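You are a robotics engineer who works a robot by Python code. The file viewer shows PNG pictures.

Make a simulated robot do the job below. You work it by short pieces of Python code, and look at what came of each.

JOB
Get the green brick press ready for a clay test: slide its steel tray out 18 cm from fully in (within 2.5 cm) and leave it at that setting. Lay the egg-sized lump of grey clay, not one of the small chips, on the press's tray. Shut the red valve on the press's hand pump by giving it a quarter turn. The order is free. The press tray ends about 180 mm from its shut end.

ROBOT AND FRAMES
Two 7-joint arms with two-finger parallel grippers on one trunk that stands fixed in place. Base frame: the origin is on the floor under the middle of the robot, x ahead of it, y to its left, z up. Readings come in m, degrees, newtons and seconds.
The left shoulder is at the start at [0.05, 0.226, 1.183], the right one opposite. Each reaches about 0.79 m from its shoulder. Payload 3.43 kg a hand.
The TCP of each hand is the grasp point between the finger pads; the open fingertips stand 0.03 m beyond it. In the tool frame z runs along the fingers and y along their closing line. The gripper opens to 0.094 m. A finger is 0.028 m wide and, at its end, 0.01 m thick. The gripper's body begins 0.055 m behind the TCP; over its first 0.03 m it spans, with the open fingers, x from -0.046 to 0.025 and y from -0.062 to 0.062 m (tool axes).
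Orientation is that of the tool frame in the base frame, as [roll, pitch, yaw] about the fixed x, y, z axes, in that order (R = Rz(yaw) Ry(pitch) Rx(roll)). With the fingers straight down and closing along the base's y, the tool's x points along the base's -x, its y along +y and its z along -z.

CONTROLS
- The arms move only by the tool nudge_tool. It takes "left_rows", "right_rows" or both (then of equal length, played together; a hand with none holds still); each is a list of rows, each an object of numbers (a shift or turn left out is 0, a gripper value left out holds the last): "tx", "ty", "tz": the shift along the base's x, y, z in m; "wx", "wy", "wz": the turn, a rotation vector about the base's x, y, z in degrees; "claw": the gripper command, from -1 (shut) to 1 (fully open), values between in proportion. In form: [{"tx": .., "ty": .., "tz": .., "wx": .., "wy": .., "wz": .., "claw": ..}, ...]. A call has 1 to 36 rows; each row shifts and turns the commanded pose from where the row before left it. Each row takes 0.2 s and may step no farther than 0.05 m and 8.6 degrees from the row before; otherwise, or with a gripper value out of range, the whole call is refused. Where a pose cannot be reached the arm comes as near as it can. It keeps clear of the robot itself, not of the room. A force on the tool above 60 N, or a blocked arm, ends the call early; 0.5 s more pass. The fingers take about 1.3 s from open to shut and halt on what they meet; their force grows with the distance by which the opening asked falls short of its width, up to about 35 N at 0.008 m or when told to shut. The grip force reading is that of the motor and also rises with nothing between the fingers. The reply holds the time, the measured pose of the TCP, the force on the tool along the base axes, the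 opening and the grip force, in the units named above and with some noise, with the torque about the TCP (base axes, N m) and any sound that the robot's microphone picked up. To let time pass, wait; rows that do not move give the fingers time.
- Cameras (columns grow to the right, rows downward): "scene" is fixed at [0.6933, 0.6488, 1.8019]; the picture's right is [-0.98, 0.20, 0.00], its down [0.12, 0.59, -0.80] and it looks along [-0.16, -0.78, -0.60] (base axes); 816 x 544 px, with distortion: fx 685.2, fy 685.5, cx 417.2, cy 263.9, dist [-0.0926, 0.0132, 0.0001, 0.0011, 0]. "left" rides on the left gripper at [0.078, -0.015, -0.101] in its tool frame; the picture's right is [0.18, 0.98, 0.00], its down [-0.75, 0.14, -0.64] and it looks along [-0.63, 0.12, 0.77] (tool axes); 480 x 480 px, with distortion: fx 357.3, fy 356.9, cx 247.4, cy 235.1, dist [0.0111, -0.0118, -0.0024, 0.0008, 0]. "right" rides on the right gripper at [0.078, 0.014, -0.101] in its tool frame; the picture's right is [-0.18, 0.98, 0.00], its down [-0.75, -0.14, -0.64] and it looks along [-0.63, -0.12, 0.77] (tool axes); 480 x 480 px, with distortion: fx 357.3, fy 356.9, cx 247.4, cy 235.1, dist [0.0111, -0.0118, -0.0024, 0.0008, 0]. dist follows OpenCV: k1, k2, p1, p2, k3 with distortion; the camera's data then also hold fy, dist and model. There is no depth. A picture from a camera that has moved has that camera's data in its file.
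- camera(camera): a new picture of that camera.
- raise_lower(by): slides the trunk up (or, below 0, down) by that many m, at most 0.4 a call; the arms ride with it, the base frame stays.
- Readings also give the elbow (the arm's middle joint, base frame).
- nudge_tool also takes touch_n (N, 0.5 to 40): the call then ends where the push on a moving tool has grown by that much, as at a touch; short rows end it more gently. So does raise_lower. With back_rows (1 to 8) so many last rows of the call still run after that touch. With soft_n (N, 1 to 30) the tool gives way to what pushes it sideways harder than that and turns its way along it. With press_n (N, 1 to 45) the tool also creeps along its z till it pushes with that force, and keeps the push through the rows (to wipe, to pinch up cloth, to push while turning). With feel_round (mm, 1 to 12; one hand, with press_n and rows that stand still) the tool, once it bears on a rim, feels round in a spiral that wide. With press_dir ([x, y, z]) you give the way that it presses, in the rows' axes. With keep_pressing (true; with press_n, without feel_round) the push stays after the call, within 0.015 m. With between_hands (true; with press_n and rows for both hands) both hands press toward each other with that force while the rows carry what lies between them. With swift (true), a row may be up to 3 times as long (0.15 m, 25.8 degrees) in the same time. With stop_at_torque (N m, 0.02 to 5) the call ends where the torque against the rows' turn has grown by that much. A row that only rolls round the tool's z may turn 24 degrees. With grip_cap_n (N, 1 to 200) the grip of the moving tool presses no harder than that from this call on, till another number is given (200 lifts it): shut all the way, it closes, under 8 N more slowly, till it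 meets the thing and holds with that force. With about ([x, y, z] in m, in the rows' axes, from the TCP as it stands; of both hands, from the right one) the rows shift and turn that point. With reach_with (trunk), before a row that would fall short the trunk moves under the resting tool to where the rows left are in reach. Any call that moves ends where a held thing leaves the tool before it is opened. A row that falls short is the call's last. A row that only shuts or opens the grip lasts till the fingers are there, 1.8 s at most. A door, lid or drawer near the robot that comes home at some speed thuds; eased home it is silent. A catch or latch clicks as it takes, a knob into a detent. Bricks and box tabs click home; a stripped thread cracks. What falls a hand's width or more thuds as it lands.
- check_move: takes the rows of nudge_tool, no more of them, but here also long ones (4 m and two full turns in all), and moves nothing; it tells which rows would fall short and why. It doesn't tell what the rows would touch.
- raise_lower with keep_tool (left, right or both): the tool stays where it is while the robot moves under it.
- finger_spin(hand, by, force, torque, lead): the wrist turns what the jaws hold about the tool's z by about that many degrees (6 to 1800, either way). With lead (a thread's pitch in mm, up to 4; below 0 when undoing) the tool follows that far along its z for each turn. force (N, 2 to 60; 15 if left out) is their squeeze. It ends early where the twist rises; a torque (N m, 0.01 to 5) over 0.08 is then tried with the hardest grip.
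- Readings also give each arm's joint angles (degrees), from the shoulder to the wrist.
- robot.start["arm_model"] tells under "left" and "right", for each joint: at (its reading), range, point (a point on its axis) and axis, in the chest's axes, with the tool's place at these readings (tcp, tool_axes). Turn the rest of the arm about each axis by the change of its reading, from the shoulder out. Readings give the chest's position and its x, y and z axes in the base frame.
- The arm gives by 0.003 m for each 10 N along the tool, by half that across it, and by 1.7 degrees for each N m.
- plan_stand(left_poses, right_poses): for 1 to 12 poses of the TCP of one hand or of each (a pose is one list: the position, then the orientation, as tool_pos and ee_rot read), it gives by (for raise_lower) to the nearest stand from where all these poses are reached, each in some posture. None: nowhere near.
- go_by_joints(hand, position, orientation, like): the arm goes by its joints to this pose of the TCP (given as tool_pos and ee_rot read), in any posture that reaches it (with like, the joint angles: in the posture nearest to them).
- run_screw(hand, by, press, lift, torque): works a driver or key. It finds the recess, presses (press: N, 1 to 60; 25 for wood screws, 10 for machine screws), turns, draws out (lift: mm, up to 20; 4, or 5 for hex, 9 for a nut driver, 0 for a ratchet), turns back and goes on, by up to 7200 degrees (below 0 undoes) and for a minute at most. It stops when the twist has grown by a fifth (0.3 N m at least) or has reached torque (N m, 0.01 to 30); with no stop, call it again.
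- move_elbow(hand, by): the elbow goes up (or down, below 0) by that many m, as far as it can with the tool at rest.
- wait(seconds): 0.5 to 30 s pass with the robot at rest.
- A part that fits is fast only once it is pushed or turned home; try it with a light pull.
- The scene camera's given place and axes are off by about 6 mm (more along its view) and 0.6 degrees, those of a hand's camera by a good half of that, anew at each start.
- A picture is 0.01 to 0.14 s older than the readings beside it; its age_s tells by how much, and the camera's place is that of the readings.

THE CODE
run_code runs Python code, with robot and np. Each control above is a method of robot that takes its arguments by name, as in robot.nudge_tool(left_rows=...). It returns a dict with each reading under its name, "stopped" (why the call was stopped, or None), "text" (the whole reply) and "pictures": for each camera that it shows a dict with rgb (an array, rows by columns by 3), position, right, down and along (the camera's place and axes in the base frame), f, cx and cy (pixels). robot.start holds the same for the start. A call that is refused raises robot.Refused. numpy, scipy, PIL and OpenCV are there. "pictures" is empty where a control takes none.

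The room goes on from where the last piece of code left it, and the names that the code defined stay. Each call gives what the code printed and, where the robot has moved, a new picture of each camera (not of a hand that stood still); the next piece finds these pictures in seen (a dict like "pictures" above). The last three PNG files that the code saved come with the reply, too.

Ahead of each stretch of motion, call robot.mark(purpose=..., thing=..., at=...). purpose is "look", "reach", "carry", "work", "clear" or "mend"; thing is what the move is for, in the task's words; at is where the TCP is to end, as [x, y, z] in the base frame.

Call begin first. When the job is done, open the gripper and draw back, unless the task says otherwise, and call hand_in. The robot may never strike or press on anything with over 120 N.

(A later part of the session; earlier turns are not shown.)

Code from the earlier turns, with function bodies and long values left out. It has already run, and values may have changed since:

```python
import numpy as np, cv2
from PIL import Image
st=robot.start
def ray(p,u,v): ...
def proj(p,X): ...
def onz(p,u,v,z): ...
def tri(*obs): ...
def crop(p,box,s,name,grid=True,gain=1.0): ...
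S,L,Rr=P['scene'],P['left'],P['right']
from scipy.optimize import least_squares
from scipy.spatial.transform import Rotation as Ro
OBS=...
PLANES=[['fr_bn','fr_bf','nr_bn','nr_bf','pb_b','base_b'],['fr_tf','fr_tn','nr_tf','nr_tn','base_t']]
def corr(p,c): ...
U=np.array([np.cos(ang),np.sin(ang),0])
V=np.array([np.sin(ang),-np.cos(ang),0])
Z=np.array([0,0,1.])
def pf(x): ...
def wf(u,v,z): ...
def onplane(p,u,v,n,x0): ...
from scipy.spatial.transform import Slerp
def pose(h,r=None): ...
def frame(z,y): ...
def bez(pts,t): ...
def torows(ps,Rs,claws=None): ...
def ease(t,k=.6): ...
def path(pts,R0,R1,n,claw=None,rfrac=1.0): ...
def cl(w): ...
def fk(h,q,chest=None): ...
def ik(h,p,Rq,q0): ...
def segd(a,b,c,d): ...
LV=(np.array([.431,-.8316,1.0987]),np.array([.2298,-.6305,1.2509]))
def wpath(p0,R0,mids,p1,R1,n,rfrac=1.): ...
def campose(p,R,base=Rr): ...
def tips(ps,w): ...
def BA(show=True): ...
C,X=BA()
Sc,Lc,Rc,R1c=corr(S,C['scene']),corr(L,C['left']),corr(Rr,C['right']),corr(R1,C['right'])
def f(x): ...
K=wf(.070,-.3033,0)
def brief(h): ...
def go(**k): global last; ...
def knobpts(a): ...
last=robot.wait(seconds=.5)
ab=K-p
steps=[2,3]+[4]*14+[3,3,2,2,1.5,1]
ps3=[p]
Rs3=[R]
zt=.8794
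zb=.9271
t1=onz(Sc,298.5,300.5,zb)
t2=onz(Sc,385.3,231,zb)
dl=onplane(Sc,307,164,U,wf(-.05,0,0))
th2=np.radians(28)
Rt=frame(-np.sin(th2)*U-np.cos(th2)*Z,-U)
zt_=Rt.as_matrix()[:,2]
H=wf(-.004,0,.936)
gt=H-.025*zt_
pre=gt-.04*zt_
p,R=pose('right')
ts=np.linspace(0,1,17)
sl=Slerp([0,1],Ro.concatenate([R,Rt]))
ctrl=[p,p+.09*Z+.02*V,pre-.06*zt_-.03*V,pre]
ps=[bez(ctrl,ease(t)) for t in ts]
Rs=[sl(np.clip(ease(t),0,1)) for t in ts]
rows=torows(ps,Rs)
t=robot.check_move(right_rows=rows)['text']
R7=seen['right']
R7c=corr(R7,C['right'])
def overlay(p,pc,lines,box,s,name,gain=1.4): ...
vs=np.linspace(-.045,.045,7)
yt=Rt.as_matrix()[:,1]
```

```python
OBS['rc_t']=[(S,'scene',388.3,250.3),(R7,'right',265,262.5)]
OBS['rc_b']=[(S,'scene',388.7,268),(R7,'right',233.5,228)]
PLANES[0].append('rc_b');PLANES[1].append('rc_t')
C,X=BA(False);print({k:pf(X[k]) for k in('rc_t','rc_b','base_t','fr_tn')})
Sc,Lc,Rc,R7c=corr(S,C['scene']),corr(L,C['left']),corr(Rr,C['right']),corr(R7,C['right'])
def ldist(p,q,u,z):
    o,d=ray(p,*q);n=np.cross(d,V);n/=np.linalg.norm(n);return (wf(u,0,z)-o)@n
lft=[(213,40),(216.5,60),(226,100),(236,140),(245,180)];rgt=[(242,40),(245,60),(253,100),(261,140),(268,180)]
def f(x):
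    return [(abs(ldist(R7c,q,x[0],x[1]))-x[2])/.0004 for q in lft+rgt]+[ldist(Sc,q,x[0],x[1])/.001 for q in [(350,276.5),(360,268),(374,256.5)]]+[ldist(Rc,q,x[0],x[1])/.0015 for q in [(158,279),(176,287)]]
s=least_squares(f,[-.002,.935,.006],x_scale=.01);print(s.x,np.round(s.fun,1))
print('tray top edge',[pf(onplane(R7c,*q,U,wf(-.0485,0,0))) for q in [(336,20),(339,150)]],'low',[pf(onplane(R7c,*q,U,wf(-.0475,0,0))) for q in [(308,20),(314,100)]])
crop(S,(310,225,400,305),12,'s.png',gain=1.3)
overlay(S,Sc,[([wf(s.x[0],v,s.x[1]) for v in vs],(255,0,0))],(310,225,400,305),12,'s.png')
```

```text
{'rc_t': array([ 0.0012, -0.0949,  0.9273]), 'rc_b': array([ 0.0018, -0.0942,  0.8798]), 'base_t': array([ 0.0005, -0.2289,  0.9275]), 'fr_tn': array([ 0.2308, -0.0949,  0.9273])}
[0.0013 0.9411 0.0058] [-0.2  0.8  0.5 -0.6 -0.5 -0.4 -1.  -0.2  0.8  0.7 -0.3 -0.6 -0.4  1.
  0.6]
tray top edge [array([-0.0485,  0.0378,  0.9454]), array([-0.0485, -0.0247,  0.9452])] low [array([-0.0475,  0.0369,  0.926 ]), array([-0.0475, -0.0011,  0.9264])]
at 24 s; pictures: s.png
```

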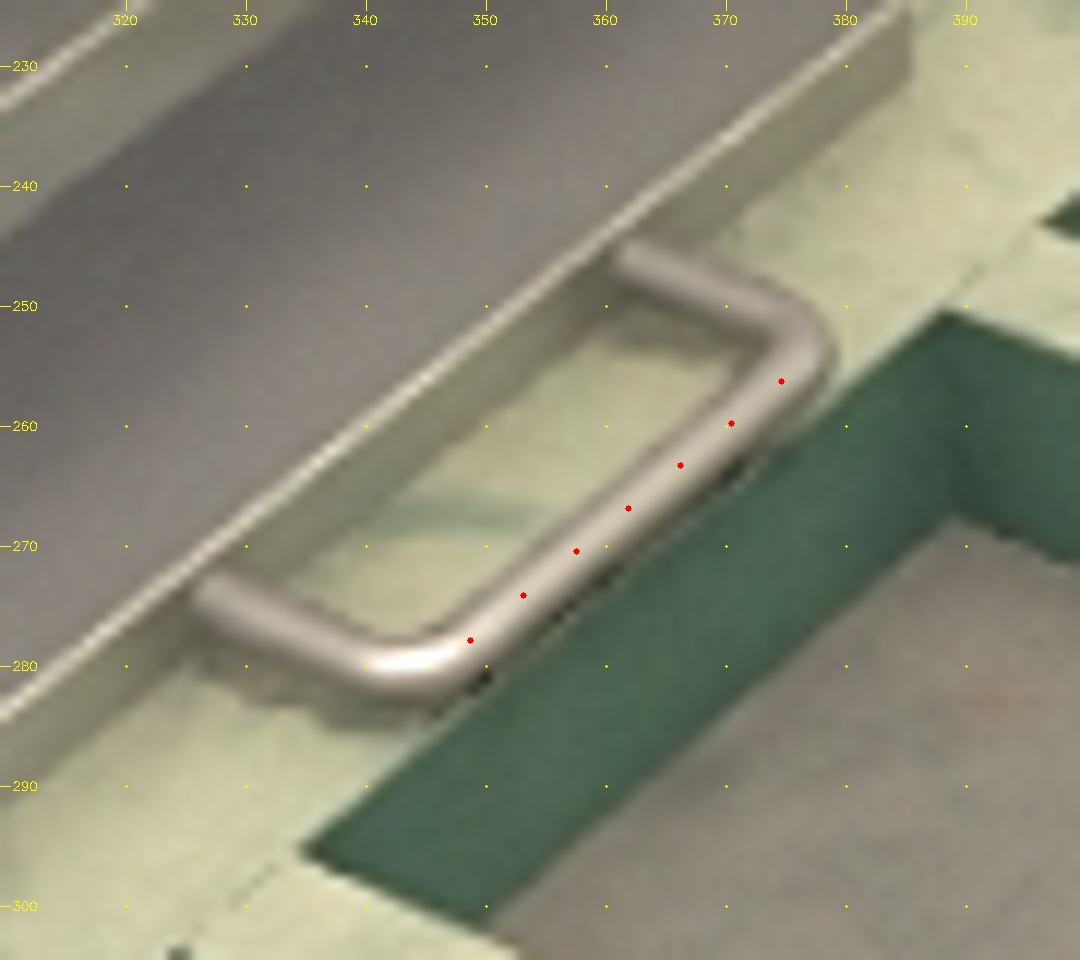

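```python
H=wf(.0003,0,.939);gt=H-.0226*zt_
p,R=pose('right')
robot.mark(purpose='reach',thing="press's steel tray",at=gt.tolist())
go(right_rows=path([p,gt],R,Rt,6,claw=cl(.030)))
print(pf(gt))
if np.linalg.norm(last['right_wrist_force'])<4:
    go(right_rows=[{'claw':-1},{}])
```

```text
None [0.0106 0.0011 0.9582] {'right_tool_pos': [0.5732, -0.5028, 0.9582], 'right_ee_rot': [152.1, 0.3, 44.9], 'right_wrist_force': [0.6, -0.3, 0.0], 'right_wrist_torque': [-0.02, 0.0, -0.01], 'right_width': 0.0304, 'right_gripper_force': 0.1, 'right_joint angles': [61.1, 55.4, -53.4, 70.5, -132.1, 79.6, -35.1], 'right_elbow': [0.2168, -0.4658, 1.1042]} ['clock: 25.4']
[ 0.0109 -0.      0.959 ]
None [0.0106 0.0011 0.9586] {'right_tool_pos': [0.5732, -0.5028, 0.9586], 'right_ee_rot': [151.9, 0.5, 45.2], 'right_wrist_force': [0.4, 0.2, 1.0], 'right_mean force': [0.32, -0.55, 0.87], 'right_wrist_torque': [-0.03, 0.04, 0.17], 'right_width': 0.0119, 'right_gripper_force': 34.9, 'right_joint angles': [61.2, 55.4, -53.4, 70.6, -132.1, 79.6, -35.3], 'right_elbow': [0.2165, -0.4662, 1.1026]} ['clock: 26.3']
at 26 s; pictures: scene, right
```

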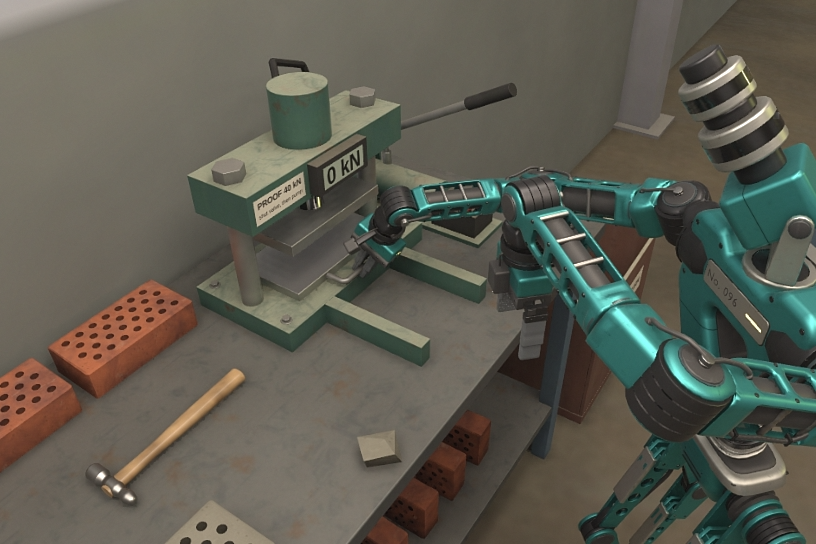

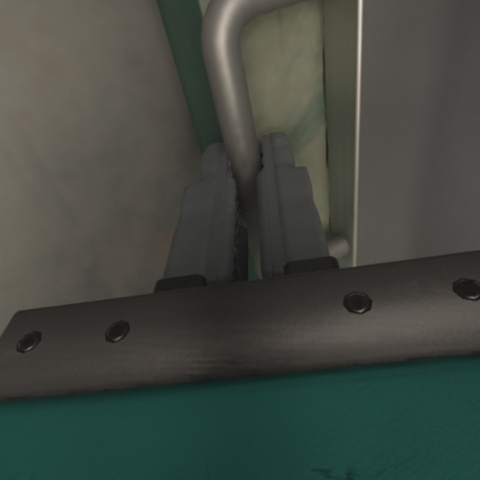

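```python
pg,Rg=pose('right')
robot.mark(purpose='work',thing="press's steel tray",at=(pg+.18*U).tolist())
def along(d,steps): return [dict(tx=float(d[0]*s),ty=float(d[1]*s),tz=float(d[2]*s)) for s in steps]
steps=[.002,.004,.007,.01]+[.012]*10+[.009,.006];print(sum(steps))
go(right_rows=along(U,steps))
```

```text
0.158
None [ 0.1666 -0.0003  0.9586] {'right_tool_pos': [0.4619, -0.3934, 0.9586], 'right_ee_rot': [151.6, 0.3, 45.1], 'right_wrist_force': [5.0, -3.2, 0.5], 'right_wrist_torque': [-0.29, 0.12, -0.01], 'right_width': 0.0119, 'right_gripper_force': 35.2, 'right_joint angles': [50.5, 67.1, -53.5, 111.9, -131.9, 91.7, -7.5], 'right_elbow': [0.1591, -0.4996, 1.1065]} ['clock: 30.0']
at 30 s; pictures: scene, right
```

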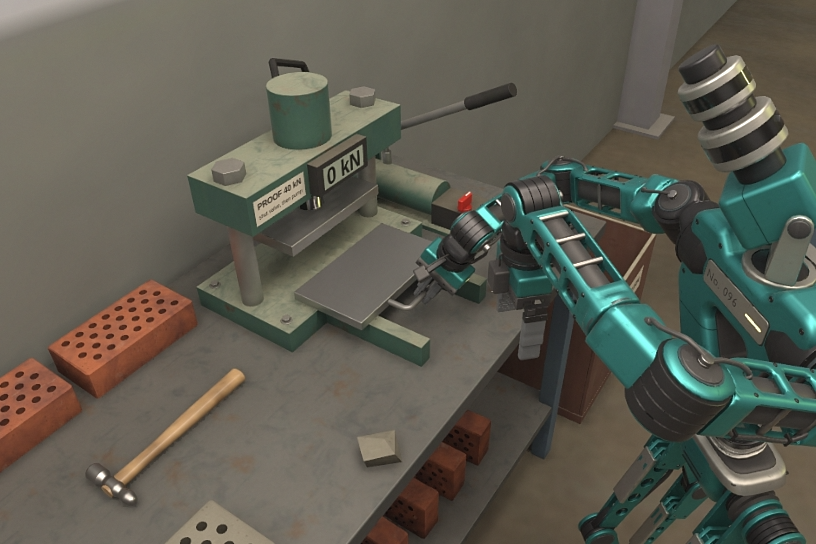

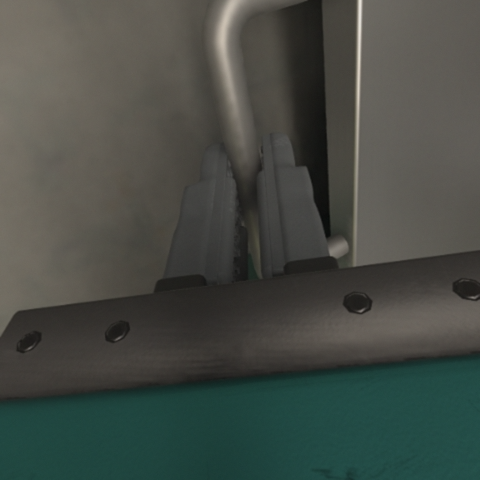

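```python
go(right_rows=along(U,[.004]*4+[.003,.002,.002,.001]),touch_n=7)
print('travel',(pose('right')[0]-pg)@U)
```

```text
None [0.1902 0.0001 0.9597] {'right_tool_pos': [0.4455, -0.3765, 0.9597], 'right_ee_rot': [151.6, 0.4, 45.3], 'right_wrist_force': [4.3, -4.3, 0.3], 'right_wrist_torque': [-0.25, 0.04, 0.1], 'right_width': 0.0119, 'right_gripper_force': 34.8, 'right_joint angles': [49.6, 67.6, -53.7, 116.7, -132.3, 93.8, -3.7], 'right_elbow': [0.1595, -0.4979, 1.1098]} ['clock: 31.8']
travel 0.1796051224213831
at 32 s; pictures: scene, right
```

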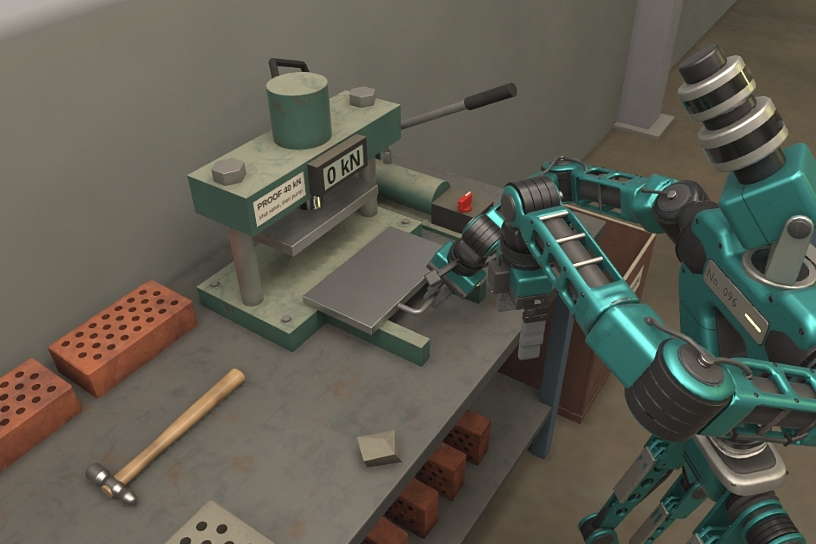

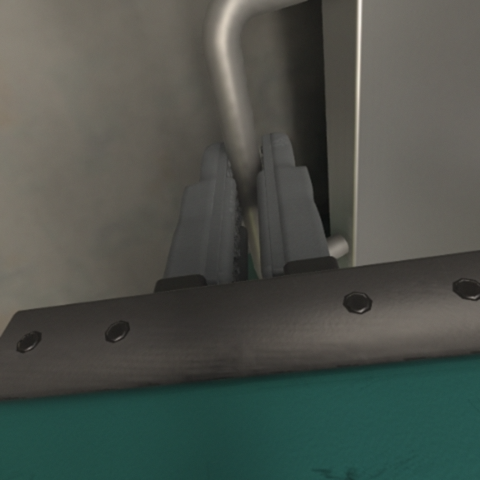

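```python
print({k:X[k] for k in X if k[0]=='l'})
print('foot',onz(Sc,366.7,466.5,zt),onz(Lc,200,194,zt),onz(Lc,185,237,zt))
th3=np.radians(25)
Q=Ro.from_rotvec([0,0,1.5],degrees=True)
Rl=Q*frame([np.sin(th3),0,-np.cos(th3)],[0,-1,0]);zl=Rl.as_matrix()[:,2]
gl=np.array([.612,-.068,.9175]);prel=gl-.06*zl
p,R=pose('right')
n=16;ts=np.linspace(0,1,n+1);sl=Slerp([0,1],Ro.concatenate([R,Rl]))
ctrl=[p,p+.11*Z+.04*U,prel-.09*zl-np.array([0,.02,0]),prel]
ps=[bez(ctrl,ease(t)) for t in ts];Rs=[sl(np.clip(ease(np.clip((t-.15)/.8,0,1)),0,1)) for t in ts]
rows=torows(ps,Rs,[None]*4+[cl(.085)]*(n-4))
pl,Rl0=pose('left');lend=np.array([.36,.13,1.17])
lrows=path([pl,lend],Rl0,Rl0,9)+[{}]*(n-9)
q=np.array(last['right_joint angles']);lp=pl.copy()
for i,(a,b) in enumerate(zip(ps,Rs)):
    q,e=ik('right',a,b,q);pts=fk('right',q)[2]
    if i: lp=lp+[lrows[i-1].get(k,0) for k in('tx','ty','tz')]
    print(pf(a+b.apply([0,0,.03])),q.round(0),round(e,1),round(segd(pts[3],pts[5],lp-.03*Z,lp+.2*Z),3))
t=robot.check_move(right_rows=rows+torows([prel,gl],[Rl,Rl]),left_rows=lrows+[{}])['text'];print(t)
if t.startswith('every'):
    robot.mark(purpose='clear',thing="press's steel tray",at=p.tolist())
    go(right_rows=[{'claw':cl(.034)}])
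    robot.mark(purpose='reach',thing="egg-sized lump of grey clay",at=gl.tolist())
    go(right_rows=rows,left_rows=lrows)
```

```text
{'l0': array([ 0.5841, -0.0961,  0.9082]), 'l1': array([ 0.6476, -0.0912,  0.9113]), 'l2': array([ 0.6439, -0.0442,  0.9072]), 'l3': array([ 0.5932, -0.0427,  0.9141]), 'l5': array([ 0.5806, -0.0519,  0.8798])}
foot [ 0.6381 -0.0528  0.8794] [ 0.5837 -0.0842  0.8794] [ 0.6591 -0.0977  0.8794]
[ 0.1759 -0.      0.9333] [  50.   68.  -54.  117. -132.   94.   -4.] 0.0 0.258
[0.1799 0.0008 0.9434] [  51.   68.  -53.  118. -131.   96.   -3.] 0.0 0.266
[0.1858 0.0045 0.9562] [  52.   67.  -52.  119. -130.   99.   -3.] 0.0 0.278
[0.1939 0.0131 0.9699] [  54.   65.  -52.  120. -129.  102.   -2.] 0.0 0.29
[0.2043 0.0279 0.9832] [  56.   62.  -51.  120. -127.  105.    2.] 0.0 0.302
[0.2164 0.0494 0.9946] [  59.   57.  -50.  119. -126.  109.    6.] 0.0 0.311
[0.2298 0.0772 1.0033] [  61.   52.  -50.  116. -126.  112.   11.] 0.0 0.315
[0.2437 0.1102 1.0085] [  63.   45.  -50.  113. -127.  114.   17.] 0.0 0.314
[0.2574 0.1465 1.01  ] [  64.   39.  -51.  109. -129.  114.   23.] 0.0 0.309
[0.27   0.1836 1.0078] [  65.   33.  -52.  104. -131.  113.   28.] 0.0 0.298
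[0.2808 0.2192 1.0023] [  65.   27.  -52.   99. -133.  111.   32.] 0.0 0.279
[0.2894 0.2511 0.994 ] [  65.   22.  -53.   94. -136.  108.   36.] 0.0 0.265
[0.2953 0.2778 0.9839] [  65.   19.  -53.   90. -138.  104.   39.] 0.0 0.256
[0.2988 0.2984 0.9728] [  64.   16.  -53.   86. -140.  101.   42.] 0.0 0.25
[0.3002 0.3129 0.9619] [  63.   15.  -53.   84. -142.   98.   44.] 0.0 0.248
[0.3001 0.322  0.9522] [  62.   14.  -53.   82. -143.   95.   46.] 0.0 0.248
[0.2993 0.3268 0.9447] [  62.   13.  -53.   80. -144.   94.   46.] 0.0 0.248
every row is in reach
None [0.1903 0.0001 0.9596] {'right_tool_pos': [0.4454, -0.3764, 0.9596], 'right_ee_rot': [151.6, 0.4, 45.3], 'right_wrist_force': [-1.0, 0.0, 0.1], 'right_mean force': [0.19, -0.47, 0.17], 'right_wrist_torque': [0.01, 0.0, 0.02], 'right_width': 0.0339, 'right_gripper_force': 0.0, 'right_joint angles': [49.6, 67.6, -53.8, 116.6, -132.3, 93.7, -3.8], 'right_elbow': [0.1595, -0.4979, 1.1098]} ['clock: 33.0']
None [0.609  0.2986 1.1688] {'left_tool_pos': [0.3604, 0.1307, 1.1688], 'left_ee_rot': [-180.0, 0.0, -179.9], 'left_wrist_force': [0.0, 0.4, -0.1], 'left_wrist_torque': [0.0, -0.01, 0.0], 'left_width': 0.0942, 'left_gripper_force': 0.1, 'left_joint angles': [113.7, 39.4, -82.9, 111.6, -64.2, 103.1, -103.7], 'left_elbow': [0.2752, 0.4045, 1.2874]} ['clock: 36.5']
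None [0.3105 0.3184 0.9717] {'right_tool_pos': [0.5855, -0.0664, 0.9717], 'right_ee_rot': [-179.6, -24.9, 1.4], 'right_wrist_force': [0.5, 0.0, 0.7], 'right_wrist_torque': [0.03, 0.03, -0.01], 'right_width': 0.0845, 'right_gripper_force': 0.1, 'right_joint angles': [70.8, 18.1, -68.6, 80.4, -131.0, 86.3, 54.1], 'right_elbow': [0.3306, -0.302, 1.093]} ['clock: 36.5']
at 37 s; pictures: scene, right, left
```

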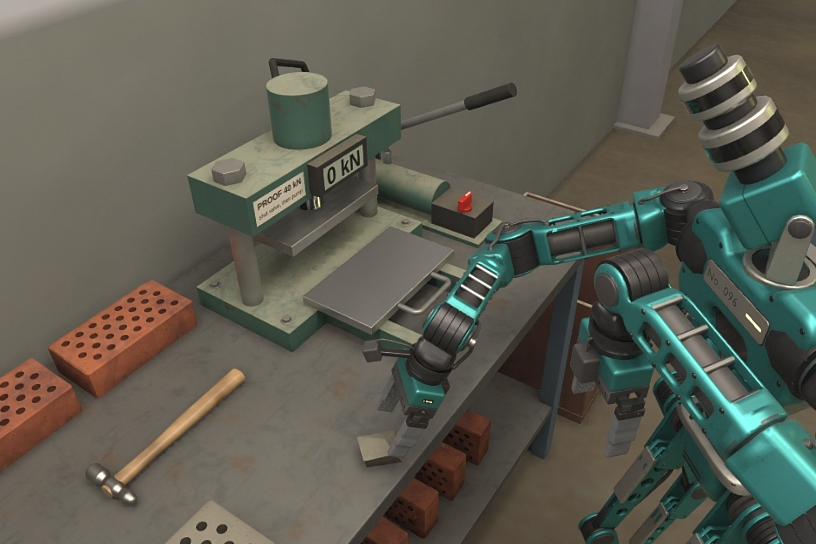

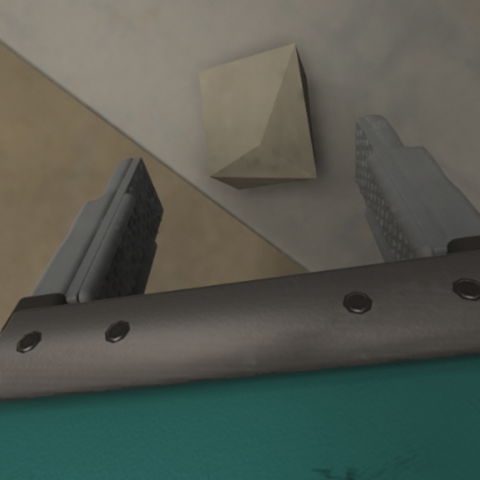

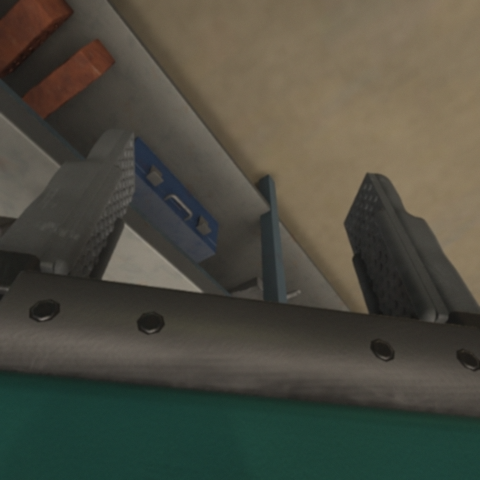

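```python
R8=seen['right'];S8=seen['scene']
for k,q in dict(l0=(316.5,177.5),l1=(295,43),l2=(199,73),l3=(210,176.5),l5=(238,189)).items(): OBS[k].append((R8,'right',*q))
C,X=BA(False);Sc=corr(S,C['scene']);R8c=corr(R8,C['right'])
for k in X:
    if k[0]=='l' or k in('nr_bn','nr_tn'): print(k,X[k],[np.round(proj(corr(p,C[c]),X[k])[0]-[u,v],1).tolist() for p,c,u,v in OBS[k]])
crop(S8,(280,170,510,350),6,'s.png',gain=1.3)
```

```text
nr_tn [ 0.5041 -0.2592  0.9271] [[0.2, 0.0], [0.4, 0.7], [-0.3, -0.0]]
nr_bn [ 0.5045 -0.2593  0.8796] [[0.1, -0.2], [0.2, 0.2], [0.0, 0.0]]
l0 [ 0.5844 -0.0968  0.9074] [[-0.4, 0.1], [-0.0, -0.0], [0.0, 0.3]]
l1 [ 0.6474 -0.0923  0.9105] [[-0.2, -0.2], [-0.1, -0.4], [-0.2, 0.0]]
l2 [ 0.6429 -0.045   0.9064] [[0.4, -0.1], [-0.2, -0.5], [-0.2, -0.4]]
l3 [ 0.5931 -0.0432  0.9136] [[-0.2, -0.1], [0.2, -0.2], [-0.0, 0.1]]
l5 [ 0.5803 -0.0521  0.8796] [[0.1, 0.1], [-0.0, 0.3], [0.1, 0.0]]
at 37 s; pictures: s.png
```

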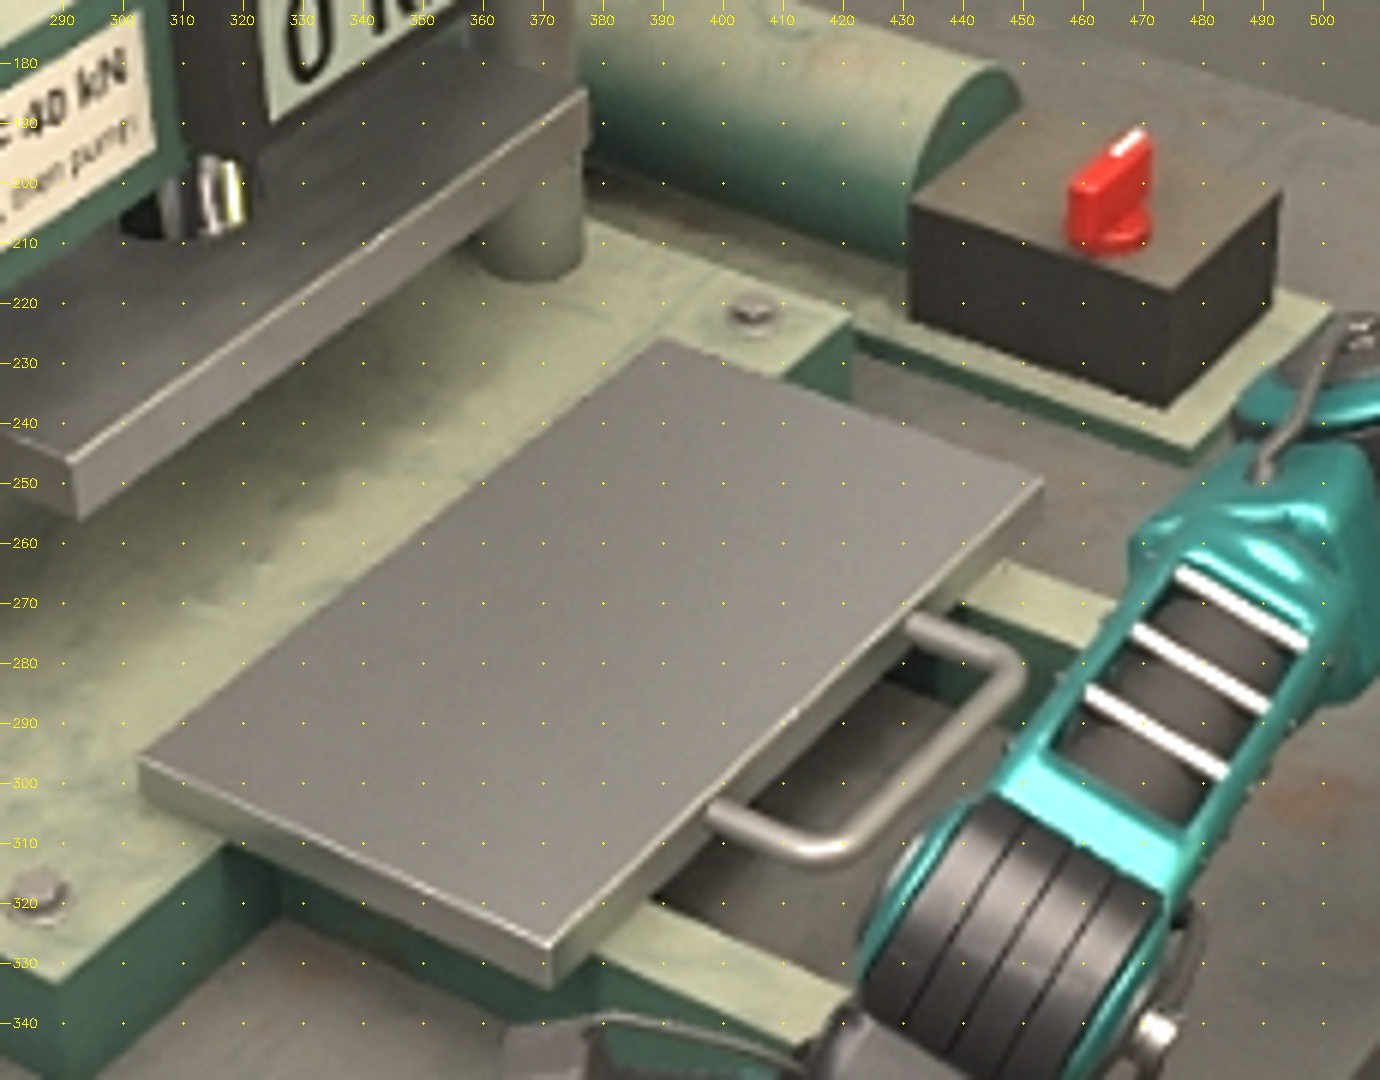

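```python
ztr=.9455
tc=[pf(onz(Sc,*q,ztr)) for q in [(302.5,296),(371,327.3),(453.5,249.7),(390,225.5)]];print(tc,pf(onz(Sc,298,293.3,ztr)),pf(onz(Sc,385,224,ztr)))
gl=np.array([.612,-.0693,.918])
p,R=pose('right')
robot.mark(purpose='reach',thing="egg-sized lump of grey clay",at=gl.tolist())
go(right_rows=path([p,gl],R,Rl,6,claw=cl(.075)))
if np.linalg.norm(last['right_wrist_force'])<4:
    go(right_rows=[{'claw':-1},{},{}],grip_cap_n=16)
```

```text
[array([-0.0353,  0.146 ,  0.9455]), array([0.1336, 0.1458, 0.9455]), array([ 0.1338, -0.1526,  0.9455]), array([-0.036 , -0.1553,  0.9455])] [-0.0485  0.1445  0.9455] [-0.0491 -0.1542  0.9455]
None [0.29   0.3352 0.9165] {'right_tool_pos': [0.6119, -0.069, 0.9165], 'right_ee_rot': [179.7, -25.3, 1.6], 'right_wrist_force': [-0.7, 0.7, -0.3], 'right_wrist_torque': [0.01, -0.02, -0.02], 'right_width': 0.0746, 'right_gripper_force': 0.1, 'right_joint angles': [67.9, 14.7, -71.1, 69.4, -133.9, 77.5, 50.1], 'right_elbow': [0.3289, -0.285, 1.0787]} ['clock: 38.0']
None [0.2898 0.3348 0.9169] {'right_tool_pos': [0.6117, -0.0694, 0.9169], 'right_ee_rot': [-179.9, -25.3, 1.6], 'right_wrist_force': [0.0, 0.5, -0.2], 'right_mean force': [0.02, -0.11, 0.0], 'right_wrist_torque': [-0.06, 0.02, -0.03], 'right_width': 0.056, 'right_gripper_force': 13.6, 'right_joint angles': [67.7, 14.9, -71.0, 69.8, -133.9, 77.3, 50.2], 'right_elbow': [0.3303, -0.2839, 1.0732]} ['clock: 40.0']
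at 40 s; pictures: scene, right
```

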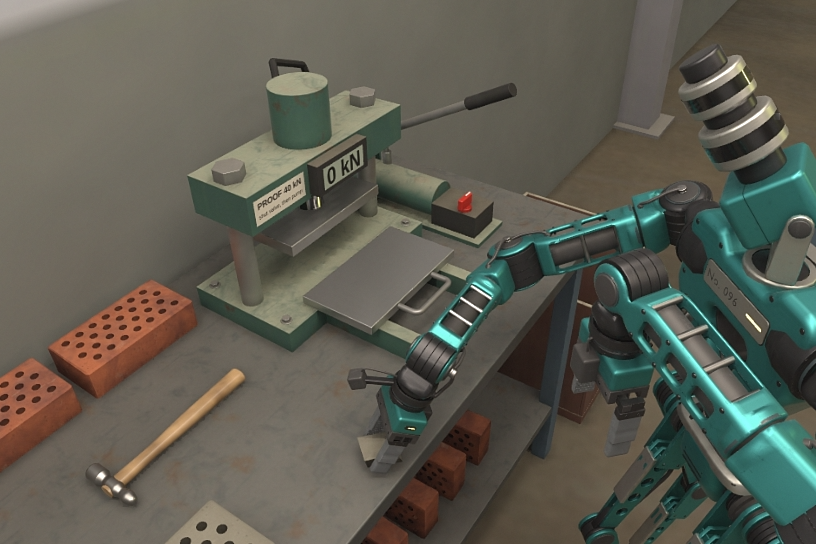

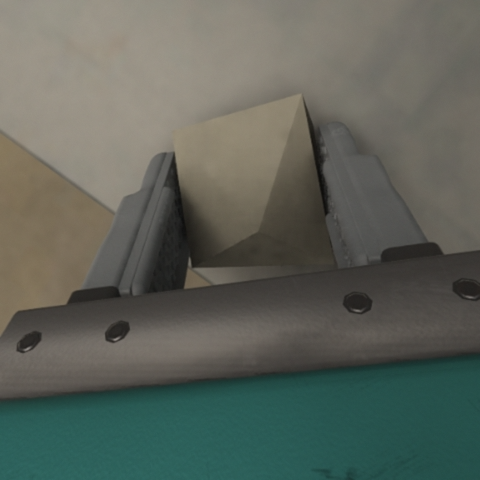

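```python
pL,RL=pose('right')
ob=[(pose('right',st),(623.5,110.5)),((pL,RL),(357,380)),((np.array([0.5855,-0.0664,0.9717]),Ro.from_euler('xyz',[-179.6,-24.9,1.4],degrees=True)),(372,351)),((np.array([0.5732,-0.5028,0.9586]),Ro.from_euler('xyz',[151.9,.5,45.2],degrees=True)),(351.5,246))]
s=least_squares(lambda x:np.concatenate([proj(Sc,a+b.apply(x))[0]-q for (a,b),q in ob]),[.08,.014,-.11]);print(s.x,s.fun.round(1));cb=s.x
Rp=Ro.from_rotvec([0,0,-20],degrees=True)*Rl
gp=wf(.064,0,ztr+pL[2]-.8796)
for h in (0,.02,.06): print(pf(gp+h*Z+Rp.apply(cb)),pf(gp+h*Z+Rp.apply([0,0,-.19])),[pf(gp+h*Z+Rp.apply([.025,y,-.07])) for y in(-.062,.062)])
n=18;ts=np.linspace(0,1,n+1);sl=Slerp([0,1],Ro.concatenate([RL,Rp]))
ctrl=[pL,pL+np.array([-.015,0,.15]),gp+.075*Z+.04*U+.03*V,gp+.012*Z]
ps=[bez(ctrl,ease(t,.75)) for t in ts];Rs=[sl(np.clip(ease(np.clip((t-.15)/.75,0,1)),0,1)) for t in ts]
for a,b in zip(ps,Rs): print(pf(a-.038*Z),pf(a+b.apply(cb)))
rows=torows(ps,Rs);print(max(np.linalg.norm(np.diff(ps,axis=0),axis=1)))
print(robot.check_move(right_rows=rows)['text'])
```

```text
[ 0.083   0.0159 -0.11  ] [-1.9 -0.4 -0.7 -1.1 -0.6  0.3 -0.3  0.1]
[ 0.0312 -0.0014  1.1176] [ 0.1359 -0.0358  1.155 ] [array([0.0979, 0.0524, 1.0568]), array([ 0.0425, -0.0586,  1.0568])]
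[ 0.0312 -0.0014  1.1376] [ 0.1359 -0.0358  1.175 ] [array([0.0979, 0.0524, 1.0768]), array([ 0.0425, -0.0586,  1.0768])]
[ 0.0312 -0.0014  1.1776] [ 0.1359 -0.0358  1.215 ] [array([0.0979, 0.0524, 1.1168]), array([ 0.0425, -0.0586,  1.1168])]
[0.2898 0.3348 0.8789] [0.2589 0.3441 1.0518]
[0.2902 0.3338 0.888 ] [0.2593 0.343  1.0609]
[0.2898 0.3307 0.9016] [0.2589 0.34   1.0745]
[0.2874 0.3241 0.9182] [0.2564 0.3333 1.0911]
[0.2818 0.3126 0.9361] [0.2507 0.3214 1.109 ]
[0.2723 0.2954 0.9536] [0.241  0.3035 1.1264]
[0.2585 0.272  0.9693] [0.227  0.2794 1.1422]
[0.2406 0.2432 0.9823] [0.2089 0.2497 1.1552]
[0.2194 0.2102 0.9919] [0.1874 0.2157 1.1647]
[0.1959 0.1747 0.9977] [0.1637 0.1791 1.1706]
[0.1715 0.1388 0.9998] [0.1391 0.1423 1.1727]
[0.1477 0.1048 0.9986] [0.1151 0.1072 1.1714]
[0.1258 0.0744 0.9946] [0.0931 0.0759 1.1674]
[0.1068 0.0491 0.9885] [0.0741 0.0496 1.1613]
[0.0914 0.0295 0.9812] [0.0586 0.0293 1.154 ]
[0.0798 0.0157 0.9735] [0.047  0.0149 1.1463]
[0.0717 0.007  0.9664] [0.039  0.0057 1.1392]
[0.0667 0.0022 0.9606] [0.0339 0.0008 1.1334]
[0.064  0.     0.9568] [ 0.0312 -0.0014  1.1296]
0.04340082311562735
every row is in reach
at 40 s; pictures: scene
```

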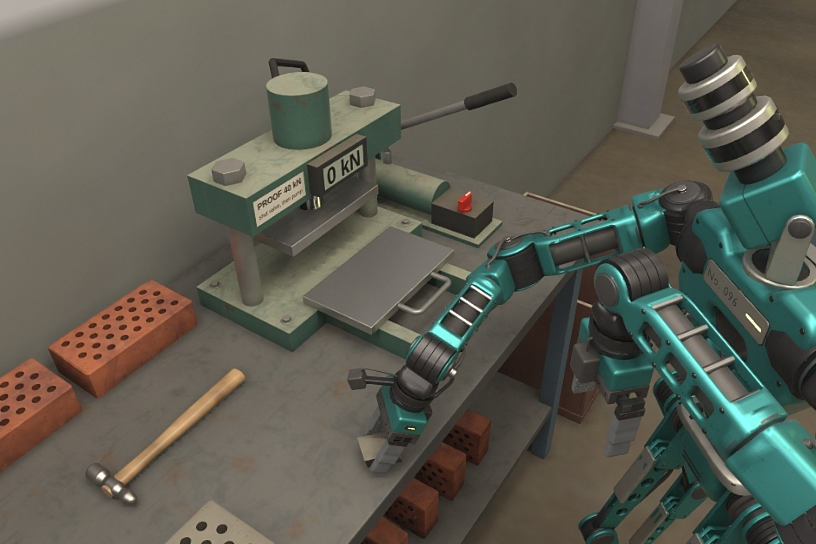

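```python
gp=wf(.06,-.003,ztr+pL[2]-.8796)
n=20;ts=np.linspace(0,1,n+1)
ctrl=[pL,pL+np.array([-.015,0,.15]),gp+.075*Z+.04*U+.03*V,gp+.012*Z]
ps=[bez(ctrl,ease(t,.75)) for t in ts];Rs=[sl(np.clip(ease(np.clip((t-.15)/.75,0,1)),0,1)) for t in ts]
robot.mark(purpose='carry',thing="egg-sized lump of grey clay",at=gp.tolist())
go(right_rows=torows(ps,Rs))
if last['stopped'] is None and last['right_width']>.045:
    go(right_rows=along(-Z,[.004,.003,.002,.002,.002,.002,.002]),touch_n=3)
print(pf(gp))
```

```text
None [ 0.0599 -0.0017  0.9946] {'right_tool_pos': [0.5364, -0.4699, 0.9946], 'right_ee_rot': [179.9, -25.0, -18.9], 'right_wrist_force': [-0.6, -0.6, -2.5], 'right_wrist_torque': [0.01, 0.0, -0.03], 'right_width': 0.0558, 'right_gripper_force': 13.3, 'right_joint angles': [61.7, 67.2, -54.8, 86.0, -115.2, 77.2, 34.2], 'right_elbow': [0.1743, -0.4989, 1.1259]} ['clock: 44.4']
stopped in row 4 (right hand): the force on the tool changed by as much as was asked; the commanded pose now lies on the row's line, as far along as the tool got [ 0.0606 -0.0031  0.9881] {'right_tool_pos': [0.5349, -0.4704, 0.9881], 'right_ee_rot': [179.6, -25.3, -18.8], 'right_wrist_force': [0.1, -0.3, -0.4], 'right_wrist_torque': [-0.04, 0.0, -0.02], 'right_width': 0.0558, 'right_gripper_force': 13.2, 'right_joint angles': [61.0, 67.1, -55.0, 86.1, -115.8, 76.3, 34.6], 'right_elbow': [0.1702, -0.4977, 1.1283]} ['clock: 45.8', "stopped in row 4 (right hand): the force on the tool changed by as much as was asked; the commanded pose now lies on the row's line, as far along as the tool got"]
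[ 0.06   -0.003   0.9828]
at 46 s; pictures: scene, right
```

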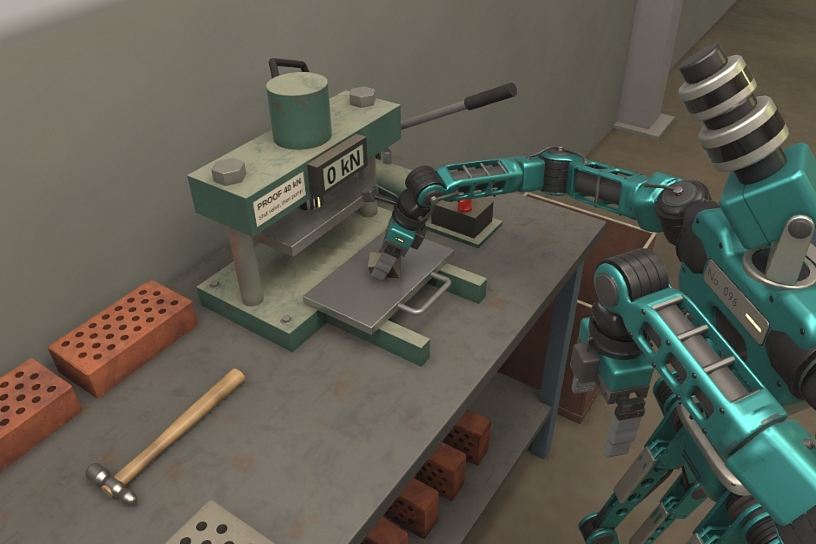

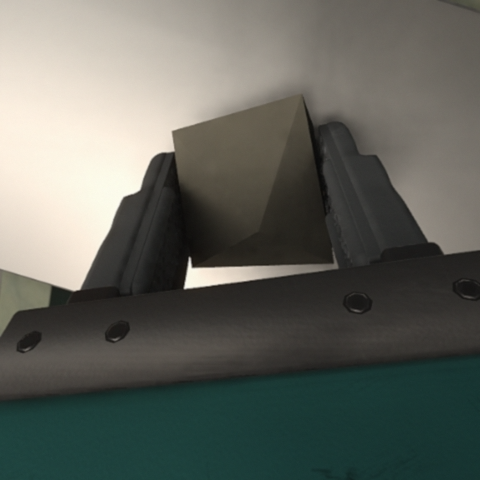

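```python
p,R=pose('right');zz=R.as_matrix()[:,2]
end=p+.13*Z+np.array([-.16,.06,0])
robot.mark(purpose='clear',thing="egg-sized lump of grey clay",at=end.tolist())
rows=path([p,p-.09*zz,end],R,R,10)
t=robot.check_move(right_rows=rows)['text'];print(t,segd(end-.19*zz,end,*LV))
go(right_rows=[{'claw':1}]+rows)
```

```text
every row is in reach 0.25617022288511176
None [ 0.2164 -0.072   1.118 ] {'right_tool_pos': [0.376, -0.4089, 1.118], 'right_ee_rot': [-179.9, -24.8, -19.0], 'right_wrist_force': [0.5, -0.1, 0.1], 'right_wrist_torque': [0.01, -0.02, 0.0], 'right_width': 0.0939, 'right_gripper_force': 0.0, 'right_joint angles': [67.0, 91.1, -44.3, 124.3, -96.3, 93.0, 50.8], 'right_elbow': [0.0648, -0.529, 1.1911]} ['clock: 48.9']
at 49 s; pictures: scene, right
```

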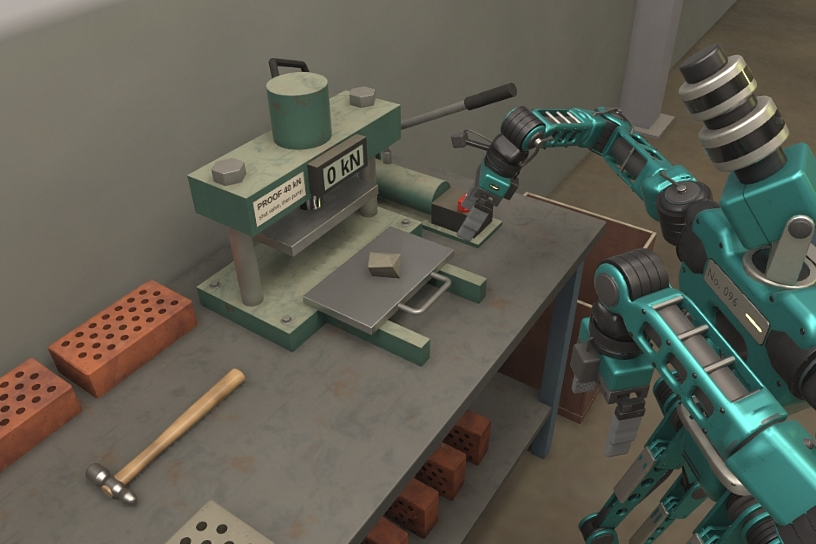

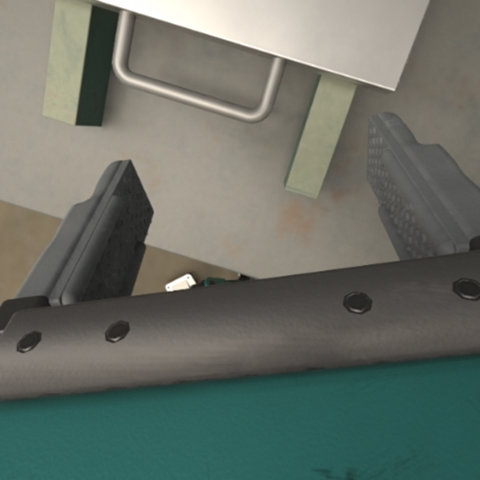

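```python
S9=seen['scene'];R9c=corr(seen['right'],C['right'])
print('handle u',pf(onz(R9c,190,98,.94)),'start 0.001')
a=onz(Sc,469.3,191.5,.984);b=onz(Sc,459.8,200,.984);print('valve heading',np.degrees(np.arctan2(*(b-a)[1::-1])),'start 135')
crop(S9,(280,170,510,350),6,'s.png',gain=1.3)
```

```text
handle u [0.1816 0.0009 0.94  ] start 0.001
valve heading 46.056792197221654 start 135
at 49 s; pictures: s.png
```

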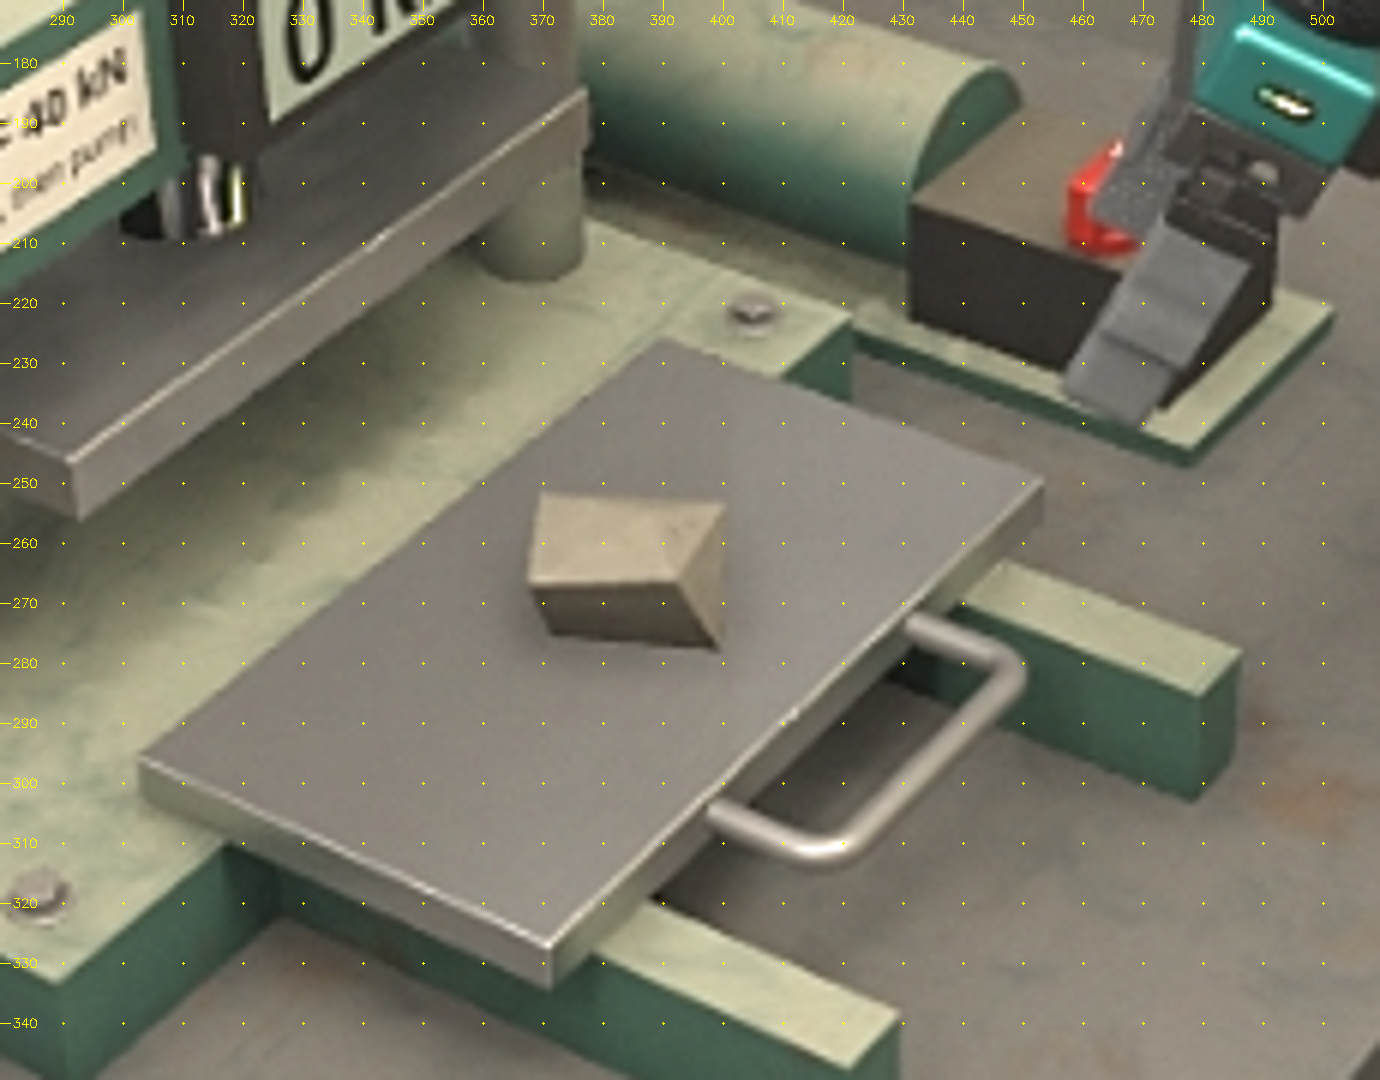

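Request:
hand_in()

```text
Handed in.
```

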